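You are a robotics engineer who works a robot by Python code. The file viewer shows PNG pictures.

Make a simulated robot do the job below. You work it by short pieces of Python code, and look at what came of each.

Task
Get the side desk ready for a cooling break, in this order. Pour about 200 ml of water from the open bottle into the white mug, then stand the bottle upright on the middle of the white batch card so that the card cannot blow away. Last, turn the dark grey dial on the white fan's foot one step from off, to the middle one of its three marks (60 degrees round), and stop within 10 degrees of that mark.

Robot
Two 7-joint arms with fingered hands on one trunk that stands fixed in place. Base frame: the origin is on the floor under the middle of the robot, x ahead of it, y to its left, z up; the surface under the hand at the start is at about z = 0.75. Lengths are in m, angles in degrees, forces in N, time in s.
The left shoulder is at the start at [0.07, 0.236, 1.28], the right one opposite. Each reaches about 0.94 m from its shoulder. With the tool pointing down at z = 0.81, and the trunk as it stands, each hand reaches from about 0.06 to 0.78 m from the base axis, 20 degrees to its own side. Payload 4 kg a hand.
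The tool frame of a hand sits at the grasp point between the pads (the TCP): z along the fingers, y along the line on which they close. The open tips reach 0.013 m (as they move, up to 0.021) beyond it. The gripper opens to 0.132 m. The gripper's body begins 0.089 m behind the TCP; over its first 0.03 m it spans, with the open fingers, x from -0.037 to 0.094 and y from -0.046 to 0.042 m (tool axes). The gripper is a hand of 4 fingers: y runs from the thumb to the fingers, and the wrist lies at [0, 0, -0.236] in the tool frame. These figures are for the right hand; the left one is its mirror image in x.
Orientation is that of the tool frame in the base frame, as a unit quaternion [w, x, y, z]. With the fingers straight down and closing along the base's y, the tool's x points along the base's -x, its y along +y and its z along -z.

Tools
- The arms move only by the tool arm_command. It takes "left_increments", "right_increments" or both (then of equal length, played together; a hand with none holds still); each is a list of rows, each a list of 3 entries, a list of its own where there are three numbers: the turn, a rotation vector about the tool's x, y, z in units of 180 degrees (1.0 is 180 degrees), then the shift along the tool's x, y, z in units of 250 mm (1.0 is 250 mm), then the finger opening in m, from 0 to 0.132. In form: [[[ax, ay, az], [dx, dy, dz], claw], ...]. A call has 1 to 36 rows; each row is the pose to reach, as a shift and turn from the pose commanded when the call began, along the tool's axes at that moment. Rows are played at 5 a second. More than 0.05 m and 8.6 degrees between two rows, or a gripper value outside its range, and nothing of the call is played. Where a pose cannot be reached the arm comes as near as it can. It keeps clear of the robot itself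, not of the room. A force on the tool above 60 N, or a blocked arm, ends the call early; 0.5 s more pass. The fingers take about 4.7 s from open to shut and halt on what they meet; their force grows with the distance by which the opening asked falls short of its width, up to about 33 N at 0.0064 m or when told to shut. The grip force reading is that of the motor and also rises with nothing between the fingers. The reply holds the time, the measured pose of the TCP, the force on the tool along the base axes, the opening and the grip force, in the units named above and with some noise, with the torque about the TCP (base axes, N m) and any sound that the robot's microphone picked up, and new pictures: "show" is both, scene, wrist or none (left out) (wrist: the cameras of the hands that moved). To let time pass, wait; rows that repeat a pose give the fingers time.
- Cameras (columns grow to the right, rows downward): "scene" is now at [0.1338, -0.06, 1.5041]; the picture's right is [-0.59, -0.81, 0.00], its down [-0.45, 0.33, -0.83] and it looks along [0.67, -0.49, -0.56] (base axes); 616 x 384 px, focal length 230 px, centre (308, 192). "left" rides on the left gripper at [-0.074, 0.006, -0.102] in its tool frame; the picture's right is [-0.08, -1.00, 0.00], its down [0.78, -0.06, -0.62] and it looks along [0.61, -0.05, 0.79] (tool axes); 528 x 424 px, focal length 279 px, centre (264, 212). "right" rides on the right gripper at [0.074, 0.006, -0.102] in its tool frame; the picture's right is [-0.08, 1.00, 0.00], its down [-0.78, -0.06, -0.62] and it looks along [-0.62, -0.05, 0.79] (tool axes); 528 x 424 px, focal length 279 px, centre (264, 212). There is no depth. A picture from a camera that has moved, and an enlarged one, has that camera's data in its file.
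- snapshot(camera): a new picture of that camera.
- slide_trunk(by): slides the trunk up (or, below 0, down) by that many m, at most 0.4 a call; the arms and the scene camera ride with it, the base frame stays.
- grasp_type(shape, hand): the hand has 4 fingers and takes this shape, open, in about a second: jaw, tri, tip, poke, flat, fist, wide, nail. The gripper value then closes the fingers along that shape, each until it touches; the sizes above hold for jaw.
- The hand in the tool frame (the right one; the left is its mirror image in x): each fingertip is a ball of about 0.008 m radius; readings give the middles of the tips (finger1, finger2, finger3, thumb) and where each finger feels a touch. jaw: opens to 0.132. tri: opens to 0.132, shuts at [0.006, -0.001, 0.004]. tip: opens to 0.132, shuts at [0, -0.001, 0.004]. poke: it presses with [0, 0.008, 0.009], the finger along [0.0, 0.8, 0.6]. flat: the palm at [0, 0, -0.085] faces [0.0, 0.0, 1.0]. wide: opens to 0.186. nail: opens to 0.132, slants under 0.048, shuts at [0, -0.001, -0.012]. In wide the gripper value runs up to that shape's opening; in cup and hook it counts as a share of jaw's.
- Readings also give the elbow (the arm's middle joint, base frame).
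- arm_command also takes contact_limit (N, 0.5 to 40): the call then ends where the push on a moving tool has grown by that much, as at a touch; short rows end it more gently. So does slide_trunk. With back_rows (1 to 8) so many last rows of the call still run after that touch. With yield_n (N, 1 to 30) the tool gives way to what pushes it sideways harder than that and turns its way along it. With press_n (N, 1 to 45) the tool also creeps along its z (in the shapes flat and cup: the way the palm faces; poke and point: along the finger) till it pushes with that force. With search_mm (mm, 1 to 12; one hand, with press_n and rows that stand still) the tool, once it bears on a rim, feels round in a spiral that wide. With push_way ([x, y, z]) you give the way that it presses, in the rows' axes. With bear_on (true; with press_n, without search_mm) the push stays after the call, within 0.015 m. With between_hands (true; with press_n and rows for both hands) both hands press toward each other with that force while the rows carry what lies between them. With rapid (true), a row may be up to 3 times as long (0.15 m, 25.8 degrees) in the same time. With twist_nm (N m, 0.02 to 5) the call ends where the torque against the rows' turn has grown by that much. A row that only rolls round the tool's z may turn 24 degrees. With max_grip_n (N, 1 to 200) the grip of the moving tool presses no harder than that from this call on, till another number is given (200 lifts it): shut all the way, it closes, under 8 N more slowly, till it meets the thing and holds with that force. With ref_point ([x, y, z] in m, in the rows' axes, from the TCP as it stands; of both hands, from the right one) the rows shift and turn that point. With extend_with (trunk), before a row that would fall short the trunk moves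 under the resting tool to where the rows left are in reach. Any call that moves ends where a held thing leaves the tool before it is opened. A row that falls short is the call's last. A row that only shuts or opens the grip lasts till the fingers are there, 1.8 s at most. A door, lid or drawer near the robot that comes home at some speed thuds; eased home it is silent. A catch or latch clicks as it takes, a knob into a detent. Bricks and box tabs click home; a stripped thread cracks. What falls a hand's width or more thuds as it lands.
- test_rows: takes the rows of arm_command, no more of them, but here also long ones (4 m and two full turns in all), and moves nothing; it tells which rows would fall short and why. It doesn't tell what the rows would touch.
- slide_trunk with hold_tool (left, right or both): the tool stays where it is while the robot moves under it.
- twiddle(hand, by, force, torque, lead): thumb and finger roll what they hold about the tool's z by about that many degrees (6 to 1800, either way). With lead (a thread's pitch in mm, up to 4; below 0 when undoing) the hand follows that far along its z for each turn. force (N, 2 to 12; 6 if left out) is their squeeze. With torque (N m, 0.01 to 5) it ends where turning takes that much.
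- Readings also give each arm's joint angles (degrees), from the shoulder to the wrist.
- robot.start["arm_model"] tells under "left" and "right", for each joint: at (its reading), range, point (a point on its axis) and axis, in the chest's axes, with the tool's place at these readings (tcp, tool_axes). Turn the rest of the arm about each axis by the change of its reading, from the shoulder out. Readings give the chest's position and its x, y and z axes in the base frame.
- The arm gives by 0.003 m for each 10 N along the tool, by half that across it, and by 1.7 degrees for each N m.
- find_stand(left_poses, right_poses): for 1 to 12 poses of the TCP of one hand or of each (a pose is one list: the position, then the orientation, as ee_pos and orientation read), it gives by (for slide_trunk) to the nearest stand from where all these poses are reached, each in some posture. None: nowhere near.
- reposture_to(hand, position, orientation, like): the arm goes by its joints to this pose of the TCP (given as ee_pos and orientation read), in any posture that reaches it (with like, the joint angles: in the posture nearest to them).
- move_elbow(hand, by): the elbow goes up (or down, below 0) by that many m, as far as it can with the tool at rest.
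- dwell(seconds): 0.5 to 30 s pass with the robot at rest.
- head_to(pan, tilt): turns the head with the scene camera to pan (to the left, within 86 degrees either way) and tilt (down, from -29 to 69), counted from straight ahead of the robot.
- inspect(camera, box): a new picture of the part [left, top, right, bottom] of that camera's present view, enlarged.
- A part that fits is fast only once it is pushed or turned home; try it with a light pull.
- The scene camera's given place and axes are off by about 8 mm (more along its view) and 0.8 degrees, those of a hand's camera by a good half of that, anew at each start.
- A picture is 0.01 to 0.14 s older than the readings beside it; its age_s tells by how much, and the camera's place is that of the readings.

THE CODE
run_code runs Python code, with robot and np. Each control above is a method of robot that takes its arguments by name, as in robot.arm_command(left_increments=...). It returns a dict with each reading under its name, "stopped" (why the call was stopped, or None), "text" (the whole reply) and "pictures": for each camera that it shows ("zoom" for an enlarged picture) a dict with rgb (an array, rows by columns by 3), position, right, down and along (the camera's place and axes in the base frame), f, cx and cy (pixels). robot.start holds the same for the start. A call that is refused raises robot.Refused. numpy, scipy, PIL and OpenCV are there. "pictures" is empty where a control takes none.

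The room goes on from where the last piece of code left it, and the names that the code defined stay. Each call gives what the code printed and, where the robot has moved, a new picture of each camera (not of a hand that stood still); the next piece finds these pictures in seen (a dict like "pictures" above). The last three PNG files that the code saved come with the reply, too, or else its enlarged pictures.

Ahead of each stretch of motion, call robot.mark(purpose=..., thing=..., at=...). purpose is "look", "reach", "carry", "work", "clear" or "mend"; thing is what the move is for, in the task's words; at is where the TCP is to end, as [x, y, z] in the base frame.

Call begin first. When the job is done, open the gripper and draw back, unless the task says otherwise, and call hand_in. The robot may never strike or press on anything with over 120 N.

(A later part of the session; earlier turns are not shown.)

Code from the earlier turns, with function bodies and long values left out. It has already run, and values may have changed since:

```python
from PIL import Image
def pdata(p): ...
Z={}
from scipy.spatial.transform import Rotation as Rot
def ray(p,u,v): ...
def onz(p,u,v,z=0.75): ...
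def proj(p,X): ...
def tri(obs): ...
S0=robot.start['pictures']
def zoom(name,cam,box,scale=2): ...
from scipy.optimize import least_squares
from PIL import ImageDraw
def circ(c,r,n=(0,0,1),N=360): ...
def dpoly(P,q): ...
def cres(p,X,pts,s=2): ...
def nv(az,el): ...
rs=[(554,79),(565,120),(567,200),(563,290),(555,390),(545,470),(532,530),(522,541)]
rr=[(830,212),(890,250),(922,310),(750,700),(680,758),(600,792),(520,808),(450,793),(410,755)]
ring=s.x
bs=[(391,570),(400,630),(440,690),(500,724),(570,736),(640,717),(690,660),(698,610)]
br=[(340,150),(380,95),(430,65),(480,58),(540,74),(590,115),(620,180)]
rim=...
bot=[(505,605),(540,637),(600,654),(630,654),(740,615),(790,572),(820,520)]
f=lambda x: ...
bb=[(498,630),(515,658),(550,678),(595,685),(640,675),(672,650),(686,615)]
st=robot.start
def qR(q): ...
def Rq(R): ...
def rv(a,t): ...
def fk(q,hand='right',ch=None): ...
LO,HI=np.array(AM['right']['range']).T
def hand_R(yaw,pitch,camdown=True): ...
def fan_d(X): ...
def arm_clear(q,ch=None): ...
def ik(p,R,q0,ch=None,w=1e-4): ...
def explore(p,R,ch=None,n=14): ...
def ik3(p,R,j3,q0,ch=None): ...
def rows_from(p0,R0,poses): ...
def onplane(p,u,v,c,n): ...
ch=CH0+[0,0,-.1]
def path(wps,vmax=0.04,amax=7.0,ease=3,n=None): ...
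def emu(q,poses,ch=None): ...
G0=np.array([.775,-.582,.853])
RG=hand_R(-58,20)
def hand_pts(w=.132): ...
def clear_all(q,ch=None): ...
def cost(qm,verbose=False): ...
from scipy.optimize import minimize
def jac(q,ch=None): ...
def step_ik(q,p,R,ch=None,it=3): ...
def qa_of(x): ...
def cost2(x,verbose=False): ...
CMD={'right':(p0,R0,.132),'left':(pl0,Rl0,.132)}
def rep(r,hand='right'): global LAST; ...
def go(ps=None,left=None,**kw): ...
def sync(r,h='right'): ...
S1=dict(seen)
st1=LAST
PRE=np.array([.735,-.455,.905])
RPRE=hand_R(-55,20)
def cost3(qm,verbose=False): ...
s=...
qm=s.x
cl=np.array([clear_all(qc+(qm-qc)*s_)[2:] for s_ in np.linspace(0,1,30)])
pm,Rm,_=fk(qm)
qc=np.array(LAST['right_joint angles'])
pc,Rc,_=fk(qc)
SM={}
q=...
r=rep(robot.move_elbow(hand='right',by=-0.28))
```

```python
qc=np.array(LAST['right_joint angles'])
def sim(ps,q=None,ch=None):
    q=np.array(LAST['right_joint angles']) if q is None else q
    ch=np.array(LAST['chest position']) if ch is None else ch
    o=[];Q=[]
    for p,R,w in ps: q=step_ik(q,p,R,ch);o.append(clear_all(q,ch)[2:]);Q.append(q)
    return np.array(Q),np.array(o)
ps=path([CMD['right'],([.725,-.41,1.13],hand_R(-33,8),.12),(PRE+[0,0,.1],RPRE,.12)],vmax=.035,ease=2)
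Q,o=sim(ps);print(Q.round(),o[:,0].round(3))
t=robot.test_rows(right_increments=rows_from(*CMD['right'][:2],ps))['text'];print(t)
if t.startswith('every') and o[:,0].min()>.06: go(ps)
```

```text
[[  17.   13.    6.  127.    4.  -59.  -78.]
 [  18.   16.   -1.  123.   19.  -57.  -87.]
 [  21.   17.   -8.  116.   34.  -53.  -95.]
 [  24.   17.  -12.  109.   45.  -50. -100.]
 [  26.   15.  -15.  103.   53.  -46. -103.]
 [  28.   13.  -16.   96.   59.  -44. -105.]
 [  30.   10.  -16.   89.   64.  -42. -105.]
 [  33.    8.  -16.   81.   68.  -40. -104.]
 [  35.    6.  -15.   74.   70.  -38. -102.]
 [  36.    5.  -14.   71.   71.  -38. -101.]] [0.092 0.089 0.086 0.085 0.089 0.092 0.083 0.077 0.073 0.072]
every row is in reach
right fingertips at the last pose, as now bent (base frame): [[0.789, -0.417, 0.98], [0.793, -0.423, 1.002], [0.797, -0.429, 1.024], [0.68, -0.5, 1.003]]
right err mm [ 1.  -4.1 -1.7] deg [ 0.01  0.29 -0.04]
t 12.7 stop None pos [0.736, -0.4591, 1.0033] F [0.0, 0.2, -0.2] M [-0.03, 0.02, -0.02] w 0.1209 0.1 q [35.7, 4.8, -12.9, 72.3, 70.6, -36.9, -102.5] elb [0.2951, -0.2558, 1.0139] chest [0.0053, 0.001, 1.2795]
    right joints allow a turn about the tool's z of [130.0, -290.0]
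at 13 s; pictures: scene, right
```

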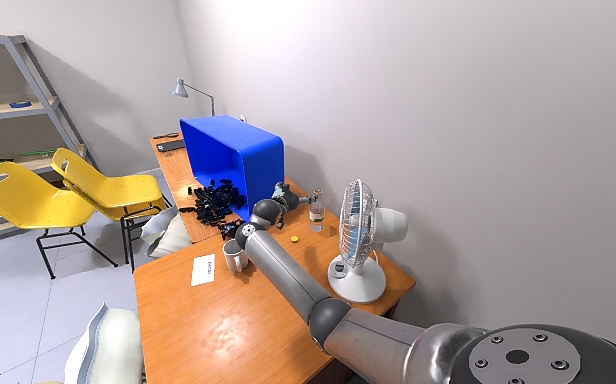

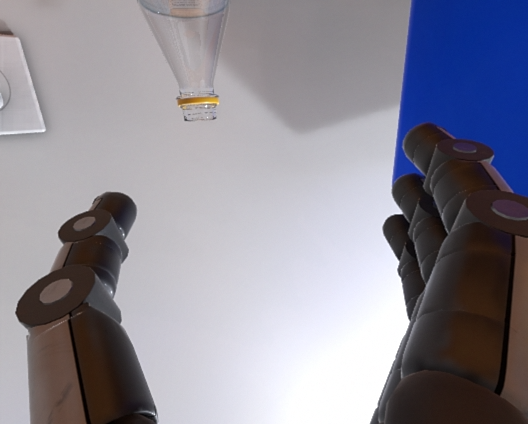

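```python
S2=dict(seen);st2=LAST
zoom('rb1','right',[110,0,280,136])
r=rep(robot.slide_trunk(by=-0.1));sync(r);st3=LAST
p=robot.snapshot(camera='right')['pictures']['right']
print(proj(p,[.773,-.58,.966]),proj(p,[.773,-.58,.80]))
zoom('rb2','right',[50,0,340,233])
p=robot.snapshot(camera='scene')['pictures']['scene'];u,v=proj(p,[.767,-.57,.86]);print(u,v)
zoom('sb3','scene',[int(u-60),int(v-36),int(u+45),int(v+36)]);
```

```text
t 14.5 stop None pos [0.7359, -0.4591, 0.9044] F [0.2, -0.5, 0.6] M [-0.01, 0.01, -0.01] w 0.1209 0.0 q [35.7, 4.7, -12.7, 72.4, 70.5, -36.8, -102.5] elb [0.297, -0.2566, 0.9169] chest [0.003, -0.0007, 1.1804]
[230.9186 230.582 ] [207.723   25.9558]
317.4763357530672 191.2395104422001
at 14 s; pictures: scene, right, left, rb1.png, rb2.png, sb3.png
```

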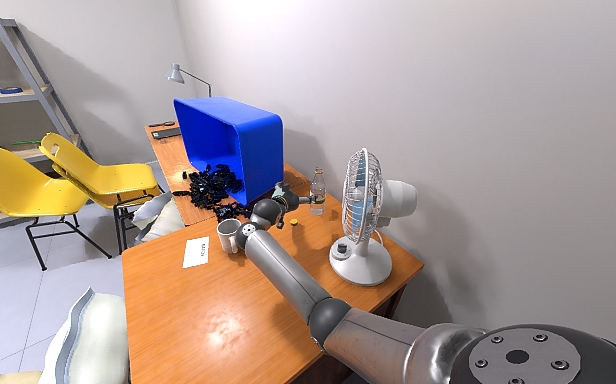

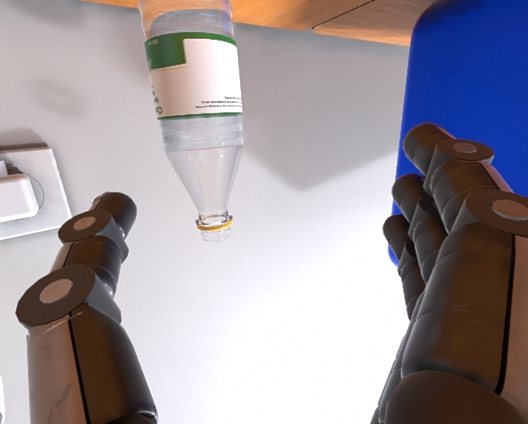

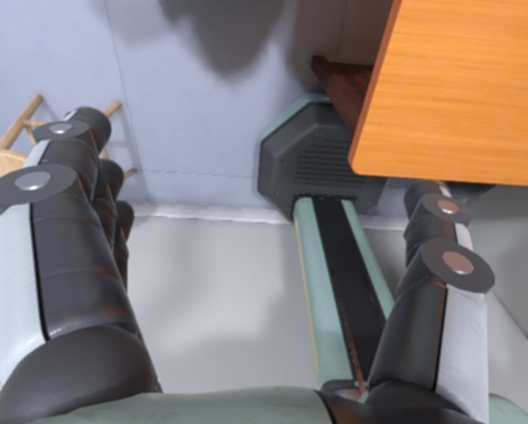

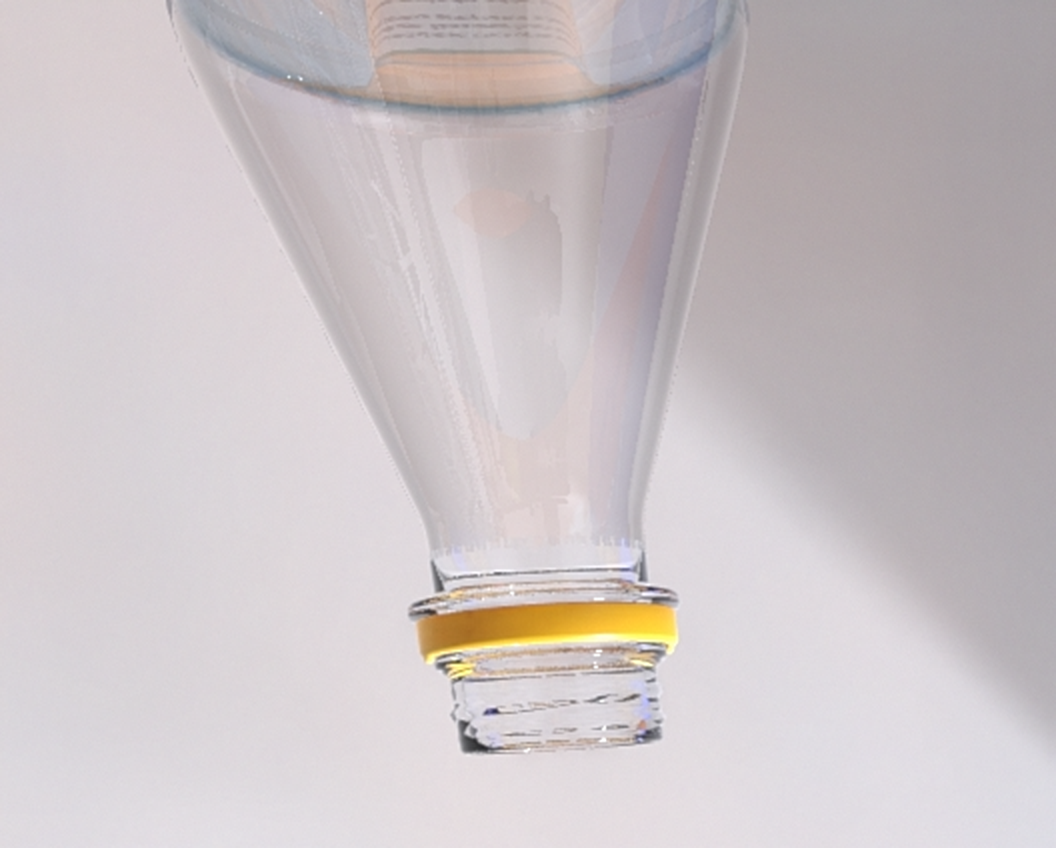

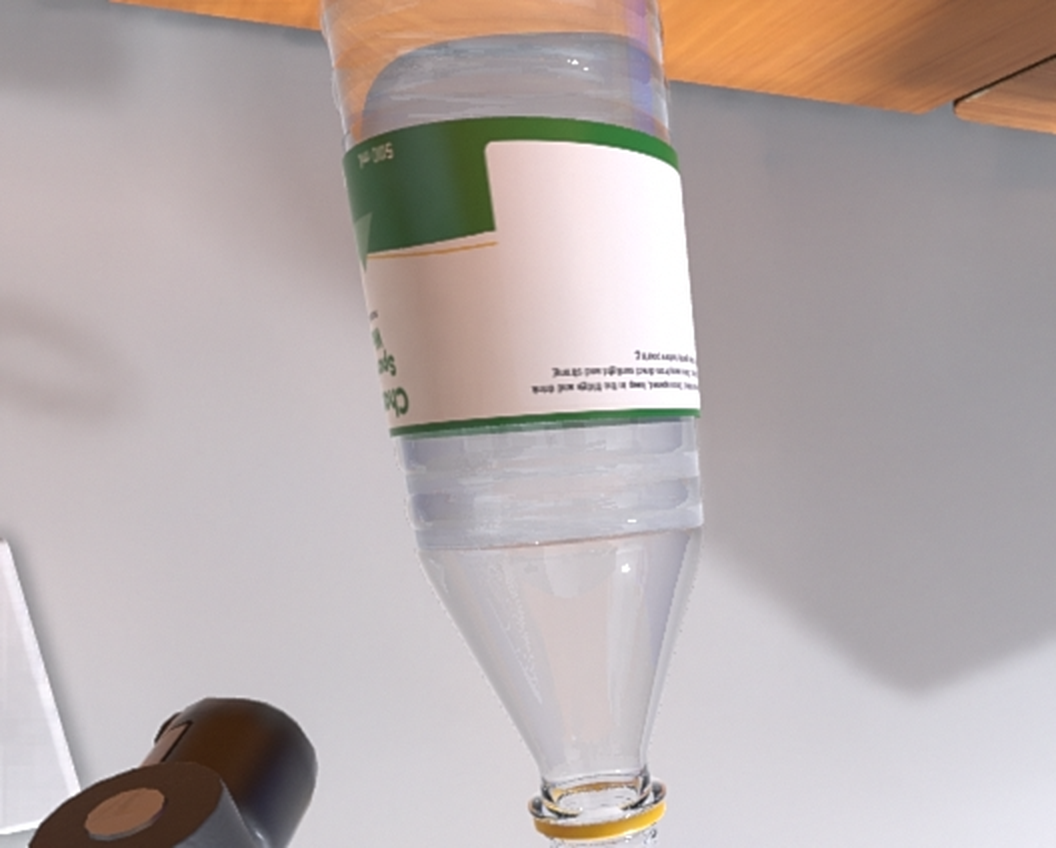

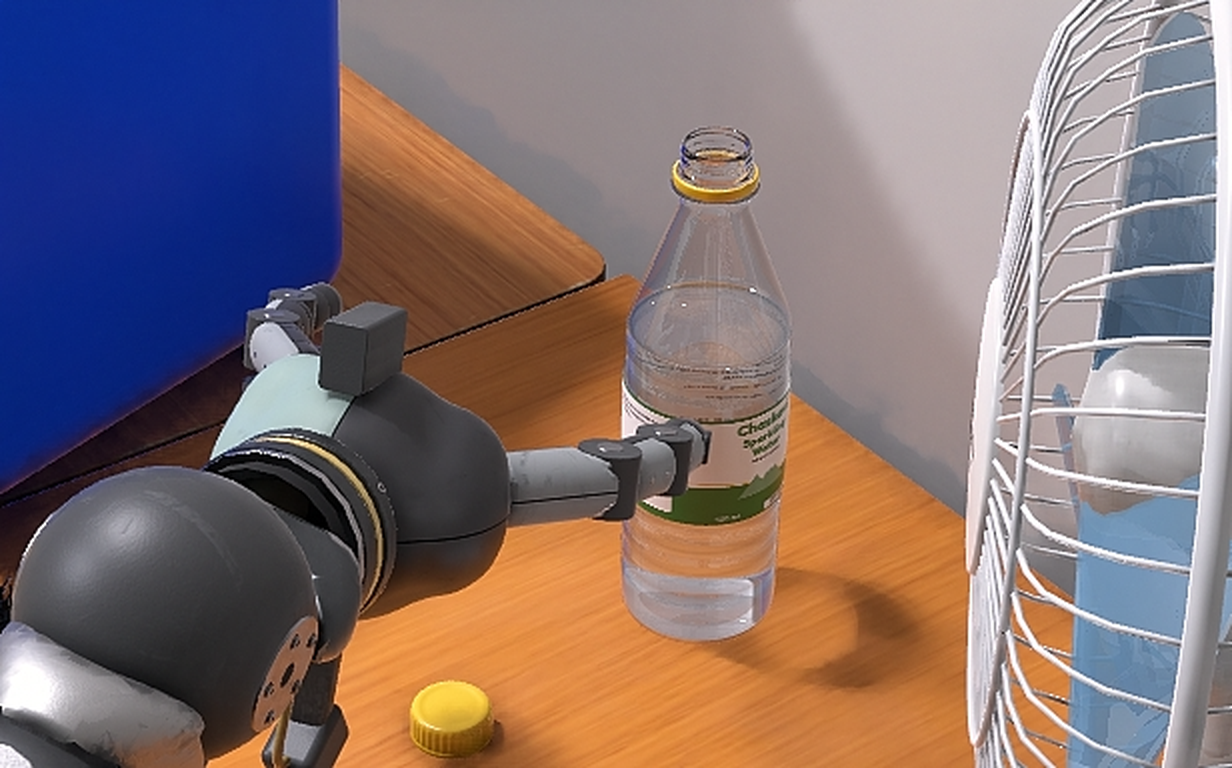

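```python
S3=dict(seen)
def corr(p,e):
    Rm=np.array([p['right'],p['down'],p['along']]).T;R2=Rm@Rot.from_rotvec(np.radians(e[3:6])).as_matrix()
    q={k:v for k,v in p.items()};q.update(position=np.array(p['position'])+Rm@e[:3]*.001,right=R2[:,0],down=R2[:,1],along=R2[:,2]);return q
def tips(s,h='right'): return np.array(s[h+'_ee_pos'])+np.array(s[h+'_fingertips'])@qR(s[h+'_orientation']).T
print(proj(S3['right'],tips(st3)),proj(Z['sb3'],tips(st3))*2,proj(Z['hand1'],tips(st1))*2,proj(S0['left'],tips(st,'left')))
def overlay(p,curves,name,s=2,pts=()):
    im=Image.fromarray(p['rgb']);im=im.resize((im.width*s,im.height*s),Image.LANCZOS);d=ImageDraw.Draw(im)
    for X in curves: d.line([tuple(x) for x in proj(p,X)*s],fill=(255,0,0),width=1)
    for X in pts:
        u,v=proj(p,X)*s;d.line([(u-5,v),(u+5,v)],fill=(0,255,0));d.line([(u,v-5),(u,v+5)],fill=(0,255,0))
    im.save(name+'.png')
p=S3['right'];overlay(p,[circ(t,.008,t-np.array(p['position']),40) for t in tips(st3)],'ov',pts=tips(st3))
zoom('cm3','scene',[170,205,260,275])
zoom('lc3','left',[300,130,420,226]);
```

```text
[[428.1244 134.059 ]
 [412.8672 183.7291]
 [401.5321 222.8657]
 [119.2831 203.2539]] [[339.493  446.388 ]
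 [345.3576 383.7891]
 [350.5967 324.4147]
 [700.7383 458.0946]] [[321.1184 375.561 ]
 [313.5388 293.6208]
 [308.5947 213.9147]
 [747.5813 244.987 ]] [[ 83.018  137.615 ]
 [101.0489 187.7126]
 [114.0094 226.5329]
 [425.8736 209.6663]]
at 14 s; pictures: ov.png, cm3.png, lc3.png
```

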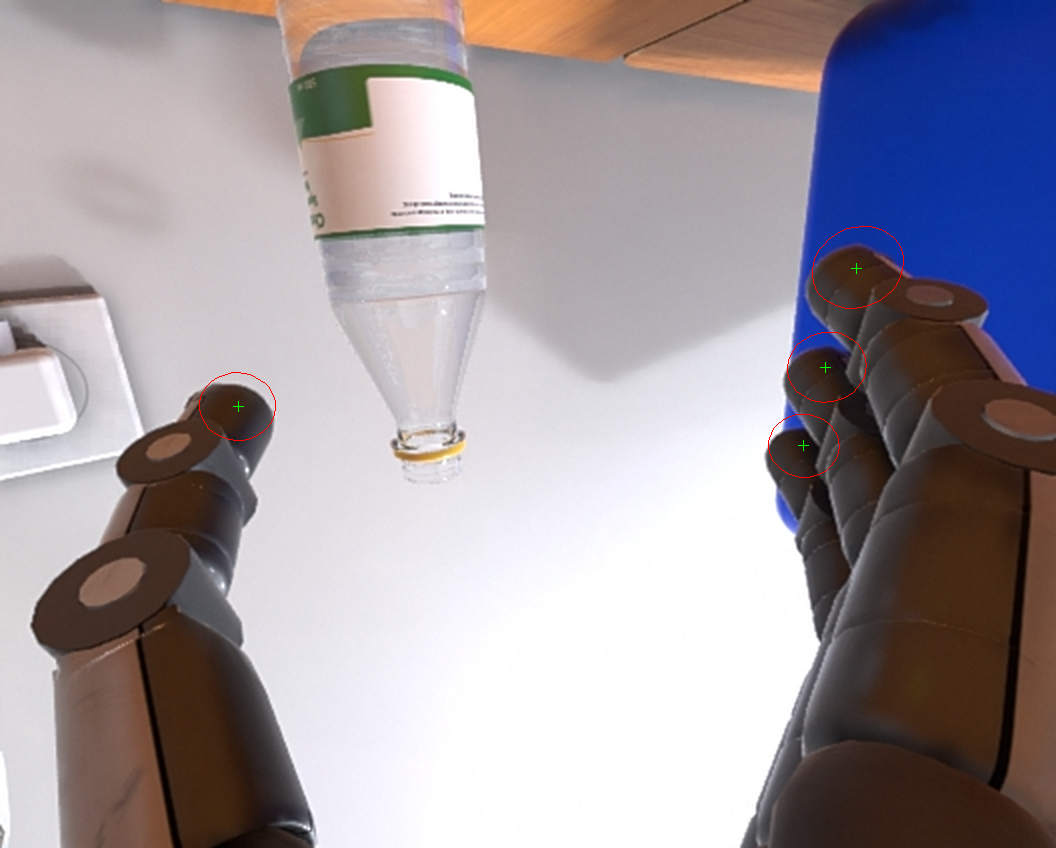

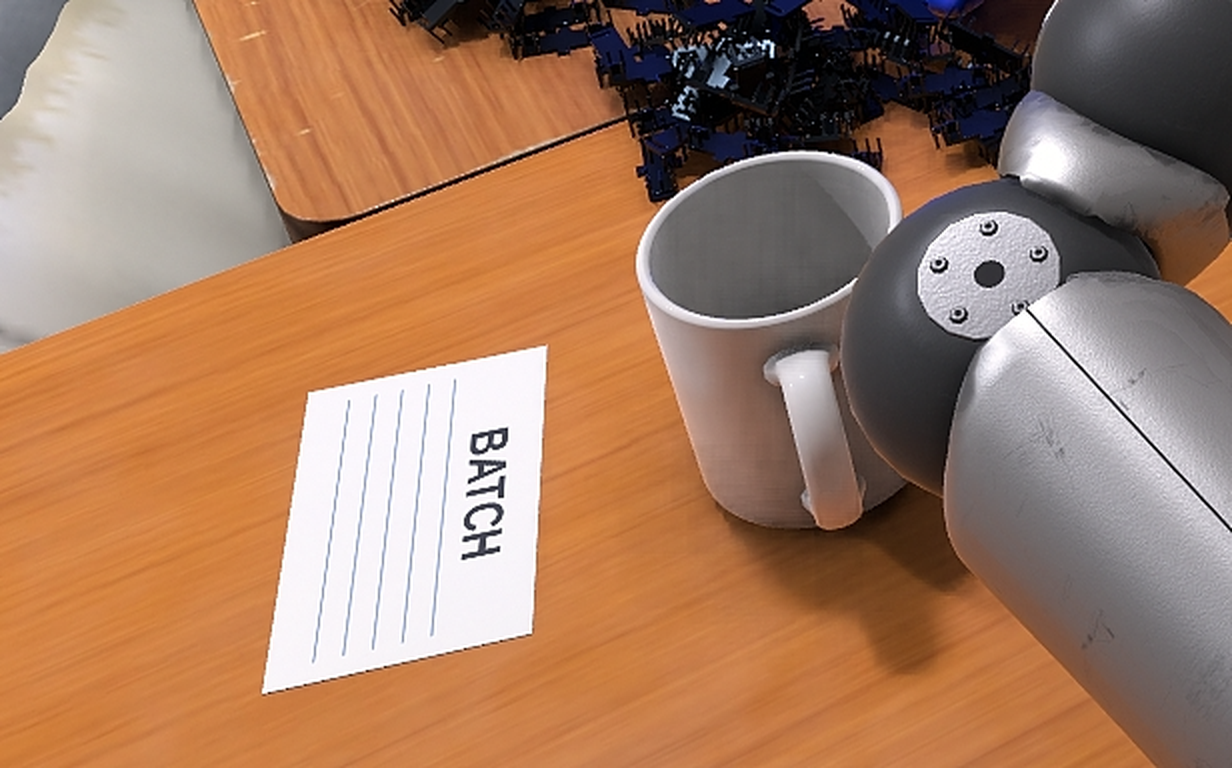

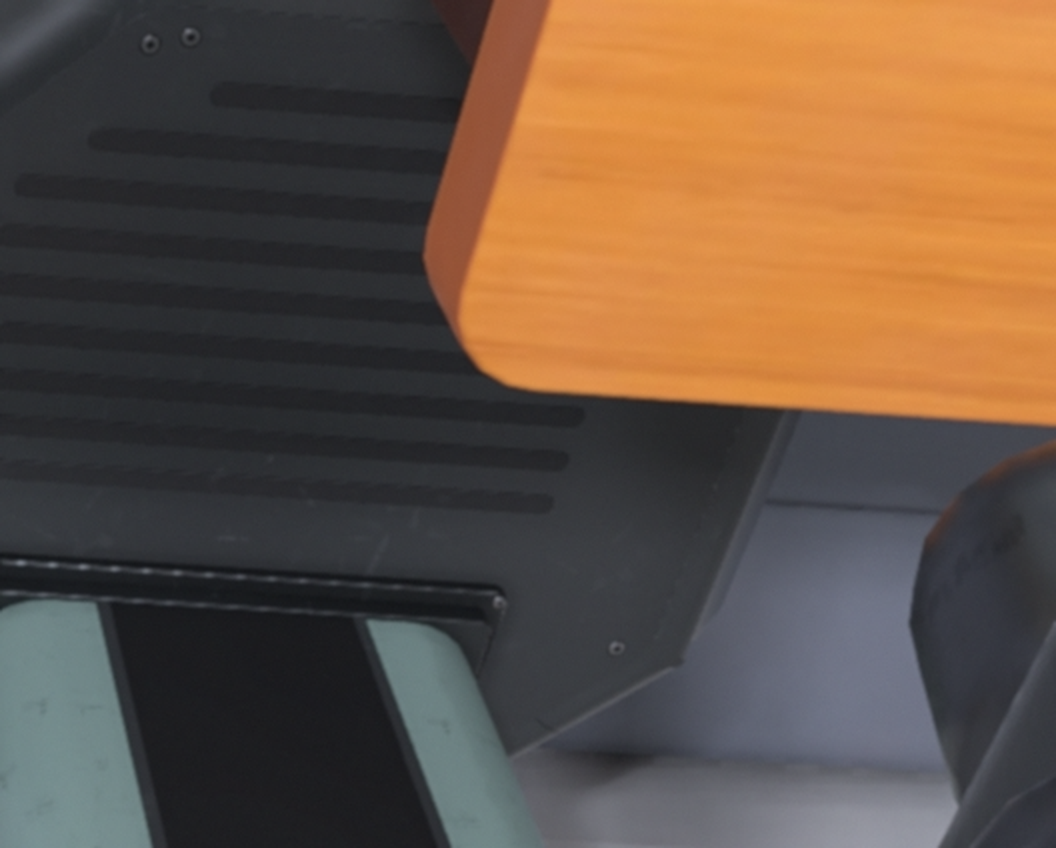

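```python
PAR=dict(es=np.zeros(6),er=np.zeros(6),el=np.zeros(6),zt=[.75],B=[.77,-.58],zring=[.95],zm=[.966],lab=[.81,.86,.0328],rb=[.031],
 cFR=[1.,-.71],cNR=[.325,-.705],cNL=[.335,.122],cFL=[1.,.13],card=[.84,-.07,-18,.066,.039],mug=[.79,-.19,.845,.0415,.039],fb=[.469,-.535,.106],ring=list(ring),cap=[.755,-.44,.765],wl=[.886,.031])
def unpack(x):
    o={};i=0
    for k,v in PAR.items(): o[k]=x[i:i+len(v)];i+=len(v)
    return o
EXTRA=[]
def BA(x,verbose=False):
    V=unpack(x);res=[];zt=V['zt'][0]
    def add(n,r):
        r=np.ravel(r);res.append(r)
        if verbose: print(n,np.round(r,1))
    E={'s':V['es'],'r':V['er'],'l':V['el']}
    def pt(n,c,p,X,uv,sig=None,s=2):
        sig=sig or (.0012 if c=='s' else .004)
        add(n,(proj(corr(p,E[c]),X)-np.array(uv)/s)/p['f']/sig)
    def cv(n,c,p,X,pts,sig=None,s=2):
        sig=sig or (.0012 if c=='s' else .004)
        add(n,np.array(cres(corr(p,E[c]),X,pts,s))/s/p['f']/sig/np.sqrt(max(1,len(pts)/4)))
    add('es',V['es']/[6,6,10,.6,.6,.6]);add('er',V['er']/[3,3,5,.35,.35,.35]);add('el',V['el']/[3,3,5,.35,.35,.35]);add('zt',(zt-.75)/.006)
    B=V['B']
    X=[*B,V['zring'][0]]
    pt('ring','r',Z['rb1'],X,(547,630));pt('ring','r',Z['rb2'],X,(599,815));pt('ring','s',Z['bottle2'],X,(610,131));pt('ring','s',Z['sb3'],X,(716,176))
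    X=[*B,V['zm'][0]]
    pt('m','r',Z['rb1'],X,(561,746));pt('m','s',Z['bottle2'],X,(611,96));pt('m','s',Z['sb3'],X,(717,145))
    l=V['lab']
    cv('lab0','r',Z['rb2'],circ([*B,l[0]],l[2],N=90),[(343,157),(380,135),(450,120),(520,116),(600,122),(655,137),(678,155)])
    cv('lab1','r',Z['rb2'],circ([*B,l[1]],l[2],N=90),[(390,436),(470,424),(550,419),(630,416),(700,416)])
    cv('lab0','s',Z['bottle2'],circ([*B,l[0]],l[2],N=90),[(495,497),(520,527),(560,544),(600,549),(650,543),(690,517)])
    cv('lab1','s',Z['bottle2'],circ([*B,l[1]],l[2],N=90),[(496,372),(520,403),(560,422),(600,428),(650,423),(690,400),(704,372)])
    cv('bot','s',Z['bottle2'],circ([*B,zt+.003],V['rb'][0],N=90),bb)
    X=[*V['cFR'],zt];pt('FR','r',Z['rb2'],X,(918,114),.006);pt('FR','s',Z['bottle2'],X,(506,180));pt('FR','s',Z['sb3'],X,(629,272))
    X=[*V['cNR'],zt];pt('NR','r',Z['rall'],X,(182,7));pt('NR','s',Z['fanall'],X,(862,621),.002)
    X=[*V['cNL'],zt];pt('NL','l',Z['lc3'],X,(444,383));pt('NL','l',S0['left'],X,(164,187),s=1);pt('NL','l',S1['left'],X,(339,147.5),s=1)
    X=[*V['cFL'],zt];pt('FL','s',S1['scene'],X,(132.5,269.5),.005,s=1);pt('FL','s',S3['scene'],X,(121,251.5),.005,s=1)
    L=np.array([[*V['cNL'],zt],[*V['cFL'],zt]])
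    cv('Ledge','s',S0['scene'],L,[(146,383)],.004,s=1);cv('Ledge','s',S3['scene'],L,[(127.5,383)],.004,s=1);cv('Ledge','l',S0['left'],L,[(132,0)],s=1)
    L=np.array([[*V['cNL'],zt],[*V['cNR'],zt]])
    cv('Nedge','l',S0['left'],L,[(400,203),(527,211)],s=1);cv('Nedge','s',Z['fan'],L,[(417,383)],.002,s=1)
    pt('tips','r',S3['right'],tips(st3),[(850,287),(822,382),(801,461),(234,417)],.015)
    pt('tips','s',Z['hand1'],tips(st1)[:3],[(283,352),(276,268),(270,183)],.004)
    pt('tips','s',Z['sb3'],tips(st3)[2:],[(321,303),(686,441)],.003)
    pt('tips','s',Z['desk'],tips(st,'left')[3],(437,560),.008)
    c=V['card'];a=nv(c[2],0);b=nv(c[2]+90,0);K=np.array([c[0],c[1],zt+.0005])+np.array([a*c[3]+b*c[4],a*c[3]-b*c[4],-a*c[3]-b*c[4],-a*c[3]+b*c[4]])
    pt('card','s',Z['mug'],K,[(164,184),(275,161),(272,306),(147,336)],s=1);pt('card','s',Z['cm3'],K,[(308,391),(547,345),(532,633),(262,693)])
    m=V['mug']
    cv('rim','s',Z['mug2'],circ(m[:3],m[3],N=90),rim);cv('mb','s',Z['mug2'],circ([m[0],m[1],zt+.002],m[4],N=90),bot[1:-1])
    cv('rim','s',Z['cm3'],circ(m[:3],m[3],N=90),[(637,262),(660,208),(720,168),(800,151),(870,166),(901,205),(800,314),(730,328),(670,312)])
    f=V['fb'];cv('fb','s',Z['fanall'],circ([f[0],f[1],zt+.006],f[2],N=90),bs,.003);cv('fb','r',Z['rall'],circ([f[0],f[1],zt+.008],f[2],N=90),br)
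    g=V['ring'];Xc=circ(g[:3],g[3],nv(g[4],g[5]),N=90);cv('fr','s',Z['fanall'],Xc,rs,.003);cv('fr','r',Z['rall'],Xc,rr,.006)
    pt('cap','s',Z['sb3'],V['cap'],(451,705));pt('cap','s',Z['bottle'],V['cap'],(184,305),s=1)
    for fn in EXTRA: fn(V,pt,cv,add,K)
    return np.concatenate(res)
def solveBA(verbose=True):
    global V
    s=least_squares(BA,np.concatenate([np.array(v,float) for v in PAR.values()]),x_scale='jac',loss='soft_l1',f_scale=2,max_nfev=30)
    BA(s.x,verbose);V=unpack(s.x);sd=unpack(np.sqrt(np.diag(np.linalg.pinv(s.jac.T@s.jac,rcond=1e-14))))
    for k in V: print(k,V[k],'+-',sd[k]);PAR[k]=V[k]
solveBA()
```

```text
es [ 1.8 -0.6  2.6 -1.  -0.2 -1.4]
er [-0.  -1.   0.   0.3  1.1 -0.1]
el [-1.   0.3 -0.8 -0.2 -0.9  0.1]
zt [0.1]
ring [-0.   0.1]
ring [-0.1 -0.5]
ring [-0.  -0.1]
ring [-0.1 -0.4]
m [-0.  -0.6]
m [ 0.1 -0.5]
m [ 0.1 -0.5]
lab0 [-0.  -0.2 -0.   0.1  0.1  0.   0.1]
lab1 [ 0.1  0.4  0.3 -0.   0.1]
lab0 [ 0.3  0.  -0.4 -0.4  0.2  0.8]
lab1 [ 0.2 -0.3 -0.5 -0.5 -0.2 -0.1  0. ]
bot [-0.2  0.1  0.1  0.1 -0.1 -0.4  0.5]
FR [0.8 0.5]
FR [ 0.3 -0.2]
FR [0.1 0.5]
NR [-0.2  0.7]
NR [-1.3 -1. ]
NL [ 0.4 -0.5]
NL [0.2 0.3]
NL [-0.6 -1. ]
FL [ 0.3 -0. ]
FL [ 0.1 -0. ]
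Ledge [1.8]
Ledge [-2.]
Ledge [0.5]
Nedge [-0.4 -1. ]
Nedge [-9.3]
tips [ 0.2 -0.3 -0.1  0.  -0.3 -0.3  0.   0.4]
tips [ 0.4 -0.2  0.4 -0.4  0.5 -0.3]
tips [-0.2  0.1 -1.3  0.8]
tips [-0.1 -0.3]
card [-0.1  0.2  0.  -0.6 -0.3 -0.1 -0.2  0.4]
card [ 0.3  0.3  0.1  0.   0.  -0.2  0.1 -0.1]
rim [-0.2 -0.1  0.1  0.1 -0.1  0.   0.   0.2  0.1  0.2  0.2  0.3  0.3  0.2]
mb [ 0.3  0.2  0.1 -0.4 -0.3]
rim [-0.4  0.   0.  -0.   0.1  0.1 -0.6  0.1 -0.3]
fb [-0.4  0.1  1.   0.7  0.4  0.1  0.1  0.7]
fb [-0.4  0.   0.3 -0.1 -0.6 -0.6 -0.1]
fr [ 0.1  0.1  0.1 -0.  -0.   0.1  0.2  0.3]
fr [ 0.1  0.3 -0.2  0.1 -0.5  0.3  0.1 -0.1  0.2]
cap [-0.1 -0. ]
cap [0.1 0. ]
es [10.5447 -3.659  25.8664 -0.577  -0.1111 -0.8132] +- [2.6454 2.8598 2.8316 0.2088 0.1894 0.1884]
er [-0.0679 -3.0585  0.0366  0.0933  0.3822 -0.0376] +- [1.2373 1.0702 1.4065 0.2181 0.2907 0.2352]
el [-3.0486  0.8156 -4.1386 -0.0614 -0.3009  0.0395] +- [2.8159 2.5458 3.702  0.2781 0.3206 0.2282]
zt [0.7508] +- [0.0018]
B [ 0.7581 -0.5754] +- [0.0013 0.0017]
zring [0.9499] +- [0.001]
zm [0.9629] +- [0.0011]
lab [0.8125 0.8613 0.0324] +- [0.0012 0.001  0.0006]
rb [0.0313] +- [0.0011]
cFR [ 0.9786 -0.7019] +- [0.0036 0.0037]
cNR [ 0.3243 -0.7024] +- [0.0019 0.0023]
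cNL [0.3308 0.1311] +- [0.0036 0.0032]
cFL [0.9725 0.1304] +- [0.0068 0.0032]
card [  0.8224  -0.0869 -18.0234   0.0636   0.038 ] +- [0.0034 0.0018 0.359  0.0006 0.0004]
mug [ 0.7742 -0.2039  0.8445  0.0399  0.0377] +- [0.0048 0.0018 0.004  0.0005 0.0034]
fb [ 0.4655 -0.5359  0.1048] +- [0.0023 0.002  0.0017]
ring [ 0.4905 -0.5104  1.0155  0.1305 46.7234 -0.4898] +- [0.0025 0.0022 0.0024 0.0017 1.2191 1.1658]
cap [ 0.7469 -0.4484  0.7648] +- [0.0136 0.0084 0.015 ]
wl [  -1.9015 1274.7891] +- [0. 0.]
at 14 s; pictures: none, as the robot has not moved
```

```python
import inspect as _i
FC=np.array([.4905,-.5104,1.0155])
B=np.array(V['B']);RG=hand_R(-60,20);G=np.array([*B,.846])+nv(-60,0)*.001
ps=path([CMD['right'],(G-RG[:,2]*.06,RG,.116),(G,RG,.105)],vmax=.018,ease=2)
Q,o=sim(ps);print(Q[-1].round(),o[:,[0,2]].round(3))
t=robot.test_rows(right_increments=rows_from(*CMD['right'][:2],ps))['text'];print(t)
if t.startswith('every') and o[:,0].min()>.03:
    robot.mark(purpose='reach',thing='open bottle',at=G.tolist());go(ps);st4=LAST
    p=robot.snapshot(camera='right')['pictures']['right']
    overlay(corr(p,V['er']),[circ([*B,V['lab'][i]],.0324) for i in (0,1)]+[circ([*B,V['zring'][0]],.016)],'ov',pts=tips(LAST))
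    zoom('sb4','scene',[257,155,362,227])
```

```text
[ 43.  10.  -4.  46.  53. -28. -82.] [[0.086 0.089]
 [0.083 0.083]
 [0.08  0.074]
 [0.078 0.066]
 [0.077 0.058]
 [0.078 0.051]
 [0.075 0.045]
 [0.066 0.039]
 [0.059 0.035]
 [0.056 0.034]]
every row is in reach
right fingertips at the last pose, as now bent (base frame): [[0.815, -0.539, 0.822], [0.819, -0.546, 0.843], [0.823, -0.552, 0.865], [0.7, -0.613, 0.844]]
right err mm [-0.4  0.9 -1.3] deg [0.34 0.01 0.17]
t 17.5 stop None pos [0.7582, -0.5753, 0.8447] F [0.7, -0.8, -0.5] M [-0.02, 0.03, 0.01] w 0.1038 0.1 q [41.7, 10.3, -4.2, 49.0, 53.6, -29.1, -83.6] elb [0.3208, -0.2966, 0.9415] chest [0.0044, 0.0011, 1.179]
    right joints allow a turn about the tool's z of [360.0, -270.0]
at 18 s; pictures: scene, right, ov.png, sb4.png
```

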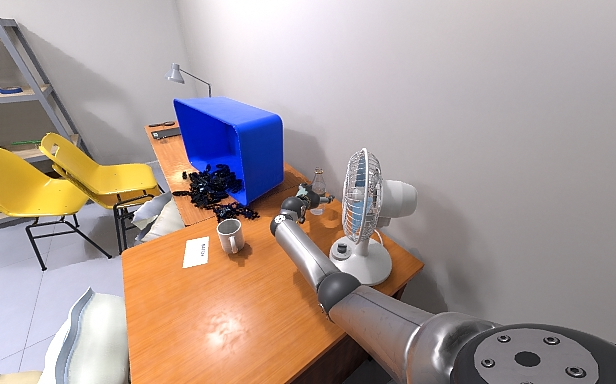

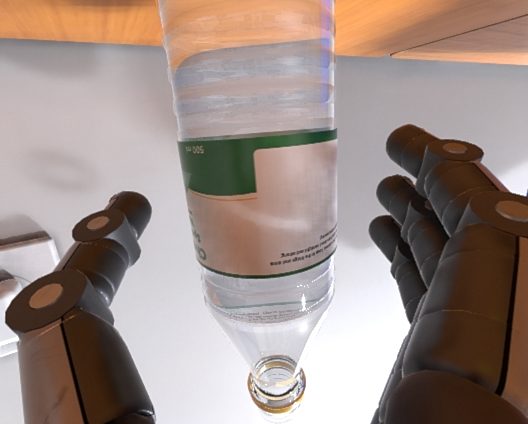

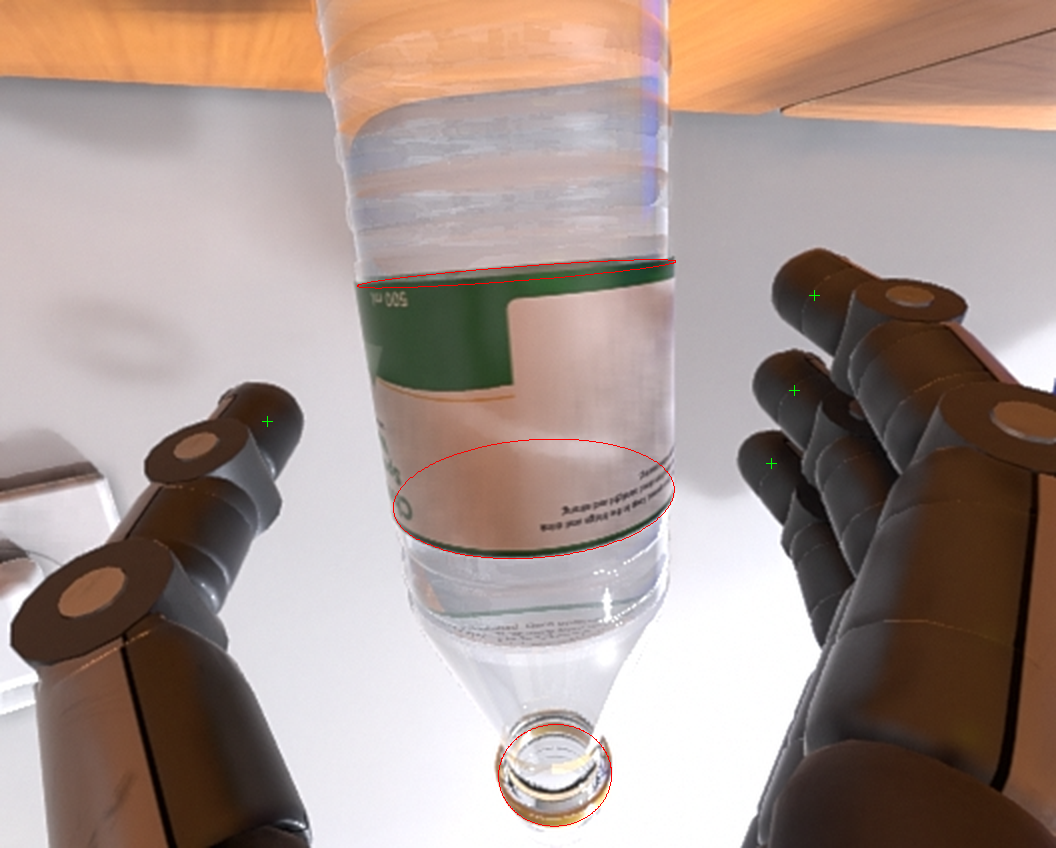

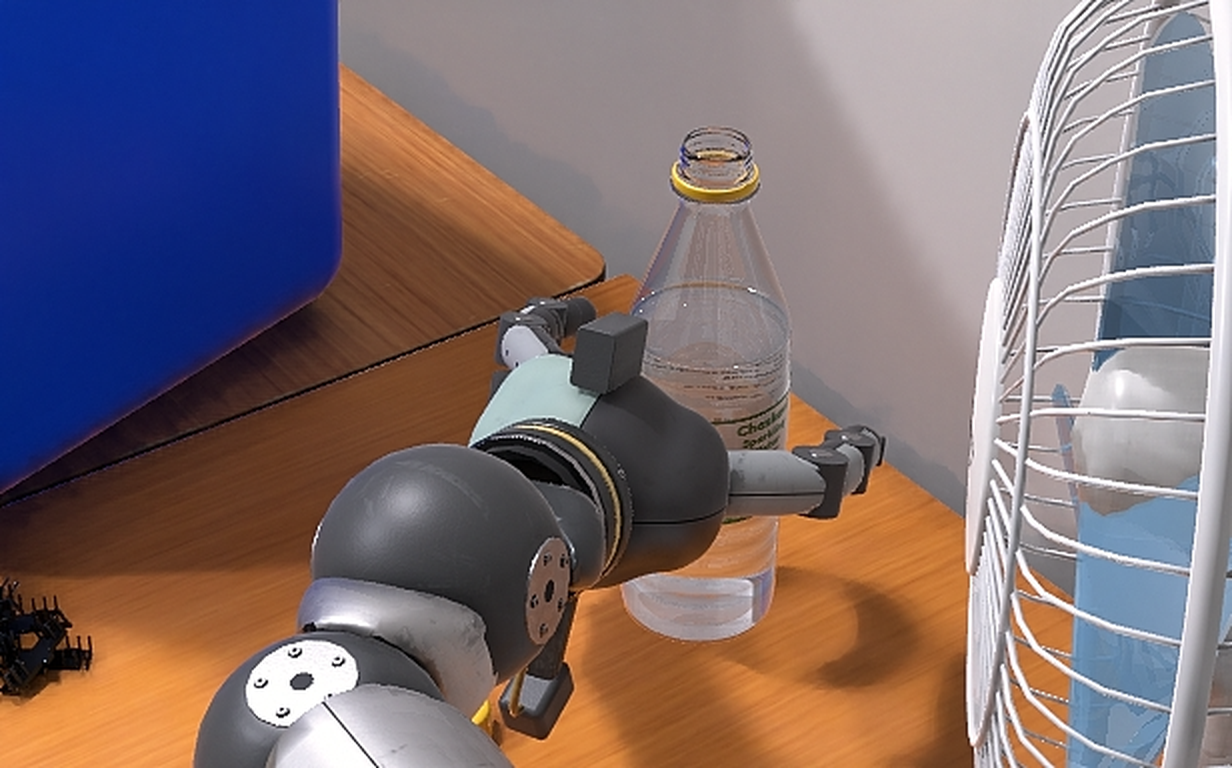

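```python
S4=dict(seen)
r=go([(G,RG,.05)]*3,max_grip_n=20);print(r['text']);st5=LAST
p=robot.snapshot(camera='right')['pictures']['right']
overlay(corr(p,V['er']),[circ([*B,V['lab'][i]],.0324) for i in (0,1)]+[circ([*B,V['zring'][0]],.016)],'ov',pts=tips(LAST))
```

```text
right err mm [-0.   1.1 -1.2] deg [ 0.28 -0.04 -0.01]
t 19.7 stop None pos [0.7586, -0.5751, 0.8448] F [0.8, 0.6, 0.1] M [-0.02, -0.06, -0.04] w 0.0547 20.0 q [41.7, 10.2, -4.1, 48.9, 53.6, -29.1, -83.5] elb [0.3208, -0.2966, 0.9415] chest [0.0046, 0.0012, 1.179]
    left_mean force [-0.03, -0.05, -0.05]
    right_mean force [0.74, 0.29, 0.36]
    right_touch [[0.0234, 0.0288, 0.0033], [0.0001, 0.028, 0.0049], [-0.023, 0.0273, 0.0041], [0.0001, -0.0322, 0.0045]]
    right joints allow a turn about the tool's z of [360.0, -270.0]
t: 19.7
left_ee_pos: [0.4794, 0.2832, 1.0514]
left_orientation: [-0.001, 0.0, 1.0, 0.0]
left_force: [0.2, -1.0, 0.4]
left_mean force: [-0.03, -0.05, -0.05]
left_moment: [0.0, 0.0, -0.01]
left_width: 0.1321
left_gripper_force: 0.0
left_shape: jaw
left_fingertips: [[-0.024, 0.0738, 0.0051], [-0.0004, 0.0733, 0.005], [0.0232, 0.0737, 0.0055], [-0.0002, -0.0764, 0.0039]]
left_joint angles: [144.3, 44.0, -130.5, 111.8, -78.1, 34.1, -122.3]
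left_elbow: [0.241, 0.4589, 1.3872]
right_ee_pos: [0.7586, -0.5751, 0.8448]
right_orientation: [0.496, 0.411, 0.71, -0.285]
right_force: [0.8, 0.6, 0.1]
right_mean force: [0.74, 0.29, 0.36]
right_moment: [-0.02, -0.06, -0.04]
right_width: 0.0547
right_gripper_force: 20.0
right_shape: jaw
right_fingertips: [[0.0228, 0.0339, 0.0056], [-0.0008, 0.0327, 0.0049], [-0.0232, 0.0315, 0.0045], [0.0003, -0.0394, 0.0033]]
right_touch: [[0.0234, 0.0288, 0.0033], [0.0001, 0.028, 0.0049], [-0.023, 0.0273, 0.0041], [0.0001, -0.0322, 0.0045]]
right_joint angles: [41.7, 10.2, -4.1, 48.9, 53.6, -29.1, -83.5]
right_elbow: [0.3208, -0.2966, 0.9415]
right joints allow a turn about the tool's z of: [360.0, -270.0]
trunk travel left (down, up): [-0.659, 0.281]
chest position: [0.0046, 0.0012, 1.179]
chest axes: [[1.0, 0.0, -0.0039], [0.0, 1.0, -0.0002], [0.0039, 0.0002, 1.0]]
head pan, tilt: [-36.1, 33.8]
at 20 s; pictures: scene, right, ov.png
```

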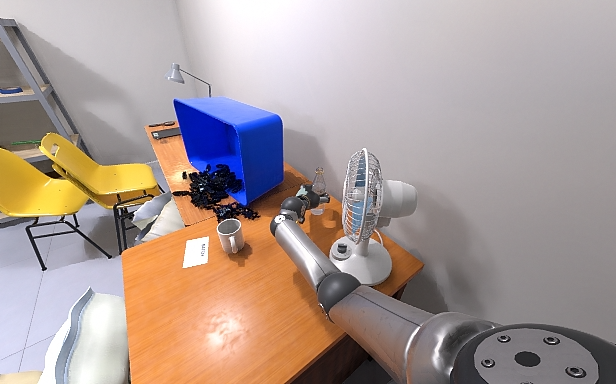

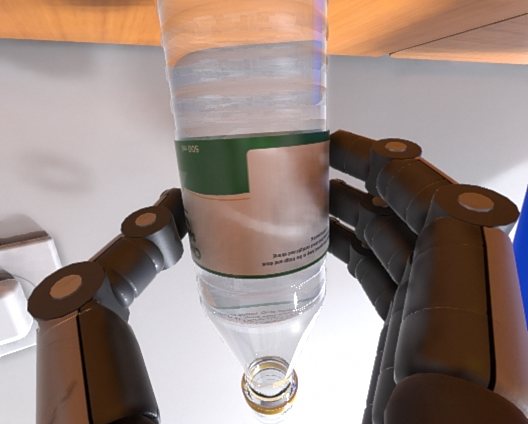

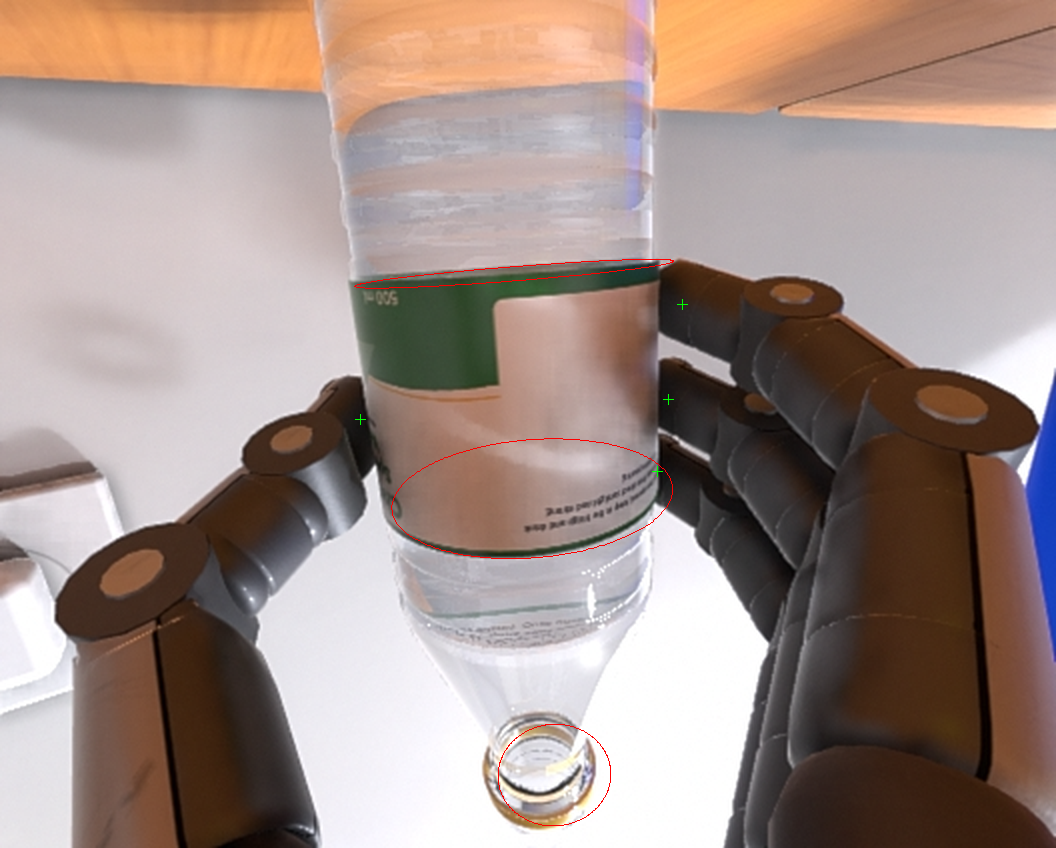

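```python
S5=dict(seen)
PAR['wl']=[.884,.031]
def ex1(V,pt,cv,add,K):
    B=V['B'];l=V['lab'];p=S4['right'];w=V['wl']
    cv('lab0','r',p,circ([*B,l[0]],l[2],N=90),[(358,284),(450,272),(560,264),(675,259)])
    cv('lab1','r',p,circ([*B,l[1]],l[2],N=90),[(399,518),(430,543),(510,558),(590,548),(650,525),(675,493)])
    pt('ring','r',p,[*B,V['zring'][0]],(553,776))
    pt('tips','s',Z['sb4'],tips(st4)[2:],[(578,313),(862,447)],.003)
    cv('wl','r',Z['rb1'],circ([*B,w[0]],w[1],N=90),[(185,20),(240,66),(350,101),(490,112),(620,90),(700,52),(735,10)])
    cv('wl','r',Z['rb2'],circ([*B,w[0]],w[1],N=90),[(420,548),(560,541),(701,526)])
    cv('wl','s',Z['bottle2'],circ([*B,w[0]],w[1],N=90),[(505,305),(540,260),(600,248),(670,266),(699,310)])
EXTRA.append(ex1);solveBA(False)
B=V['B'];zt=V['zt'][0]
def sil(p,u,v):
    o,d=ray(corr(p,V['er']),u,v);t=((B-o[:2])@d[:2])/(d[:2]@d[:2]);X=o+t*d
    return round(X[2]-zt,4),round(np.linalg.norm(X[:2]-B),4)
for nm,pts in [('rb1',[(170,5),(200,95),(300,285),(380,430),(422,515),(433,560),(463,750),(748,20),(738,120),(690,310),(655,440),(641,515),(646,560),(662,738)]),('rb2',[(322,5),(333,70),(343,160),(392,436),(402,485),(412,535),(435,585),(500,695),(537,765),(660,5),(668,100),(679,158),(700,416),(703,510),(690,570),(662,690),(646,755)])]:
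    print(nm,[tuple(map(float,sil(Z[nm],u/2,v/2))) for u,v in pts])
```

```text
es [10.7882 -3.2777 24.703  -0.5629 -0.1359 -0.822 ] +- [2.5629 2.6853 2.5491 0.1871 0.1686 0.1748]
er [-0.2622 -2.5554  0.1769  0.2855  0.4154  0.0057] +- [1.0244 0.9873 1.2244 0.1601 0.2196 0.1475]
el [-3.483   1.0243 -4.0629 -0.0803 -0.3299  0.0417] +- [2.8813 2.5617 3.6312 0.2792 0.3257 0.2282]
zt [0.7507] +- [0.0016]
B [ 0.7578 -0.5749] +- [0.0011 0.0011]
zring [0.95] +- [0.0009]
zm [0.9628] +- [0.0009]
lab [0.8123 0.8611 0.0322] +- [0.0008 0.0008 0.0004]
rb [0.0312] +- [0.001]
cFR [ 0.9787 -0.7016] +- [0.0033 0.0031]
cNR [ 0.3235 -0.7021] +- [0.0015 0.0019]
cNL [0.3302 0.1317] +- [0.0036 0.0031]
cFL [0.9722 0.1313] +- [0.0066 0.0031]
card [  0.8221  -0.0861 -17.9943   0.0636   0.038 ] +- [0.0032 0.0016 0.349  0.0006 0.0004]
mug [ 0.7737 -0.2033  0.8446  0.04    0.0377] +- [0.0047 0.0016 0.004  0.0005 0.0034]
fb [ 0.4647 -0.5356  0.105 ] +- [0.0022 0.0017 0.0016]
ring [ 0.4903 -0.5104  1.0153  0.1305 46.7876 -0.4644] +- [0.0025 0.0022 0.0024 0.0016 1.2121 1.1647]
cap [ 0.7463 -0.4478  0.7651] +- [0.0135 0.0083 0.015 ]
wl [0.8844 0.0305] +- [0.0009 0.0005]
rb1 [(0.1356, 0.031), (0.1437, 0.0295), (0.1616, 0.0223), (0.1764, 0.016), (0.1855, 0.0127), (0.1905, 0.0122), (0.2122, 0.0119), (0.1364, 0.0311), (0.146, 0.029), (0.1648, 0.0214), (0.1784, 0.0157), (0.1865, 0.013), (0.1916, 0.013), (0.2123, 0.0126)]
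rb2 [(0.0359, 0.0309), (0.0461, 0.0309), (0.0609, 0.0319), (0.1106, 0.0317), (0.1203, 0.0314), (0.1305, 0.0311), (0.1413, 0.0282), (0.1671, 0.0184), (0.1848, 0.0125), (0.0355, 0.0315), (0.0514, 0.0315), (0.0616, 0.0327), (0.1105, 0.0325), (0.1301, 0.0314), (0.143, 0.0273), (0.1701, 0.0182), (0.1856, 0.0129)]
at 20 s; pictures: none, as the robot has not moved
```

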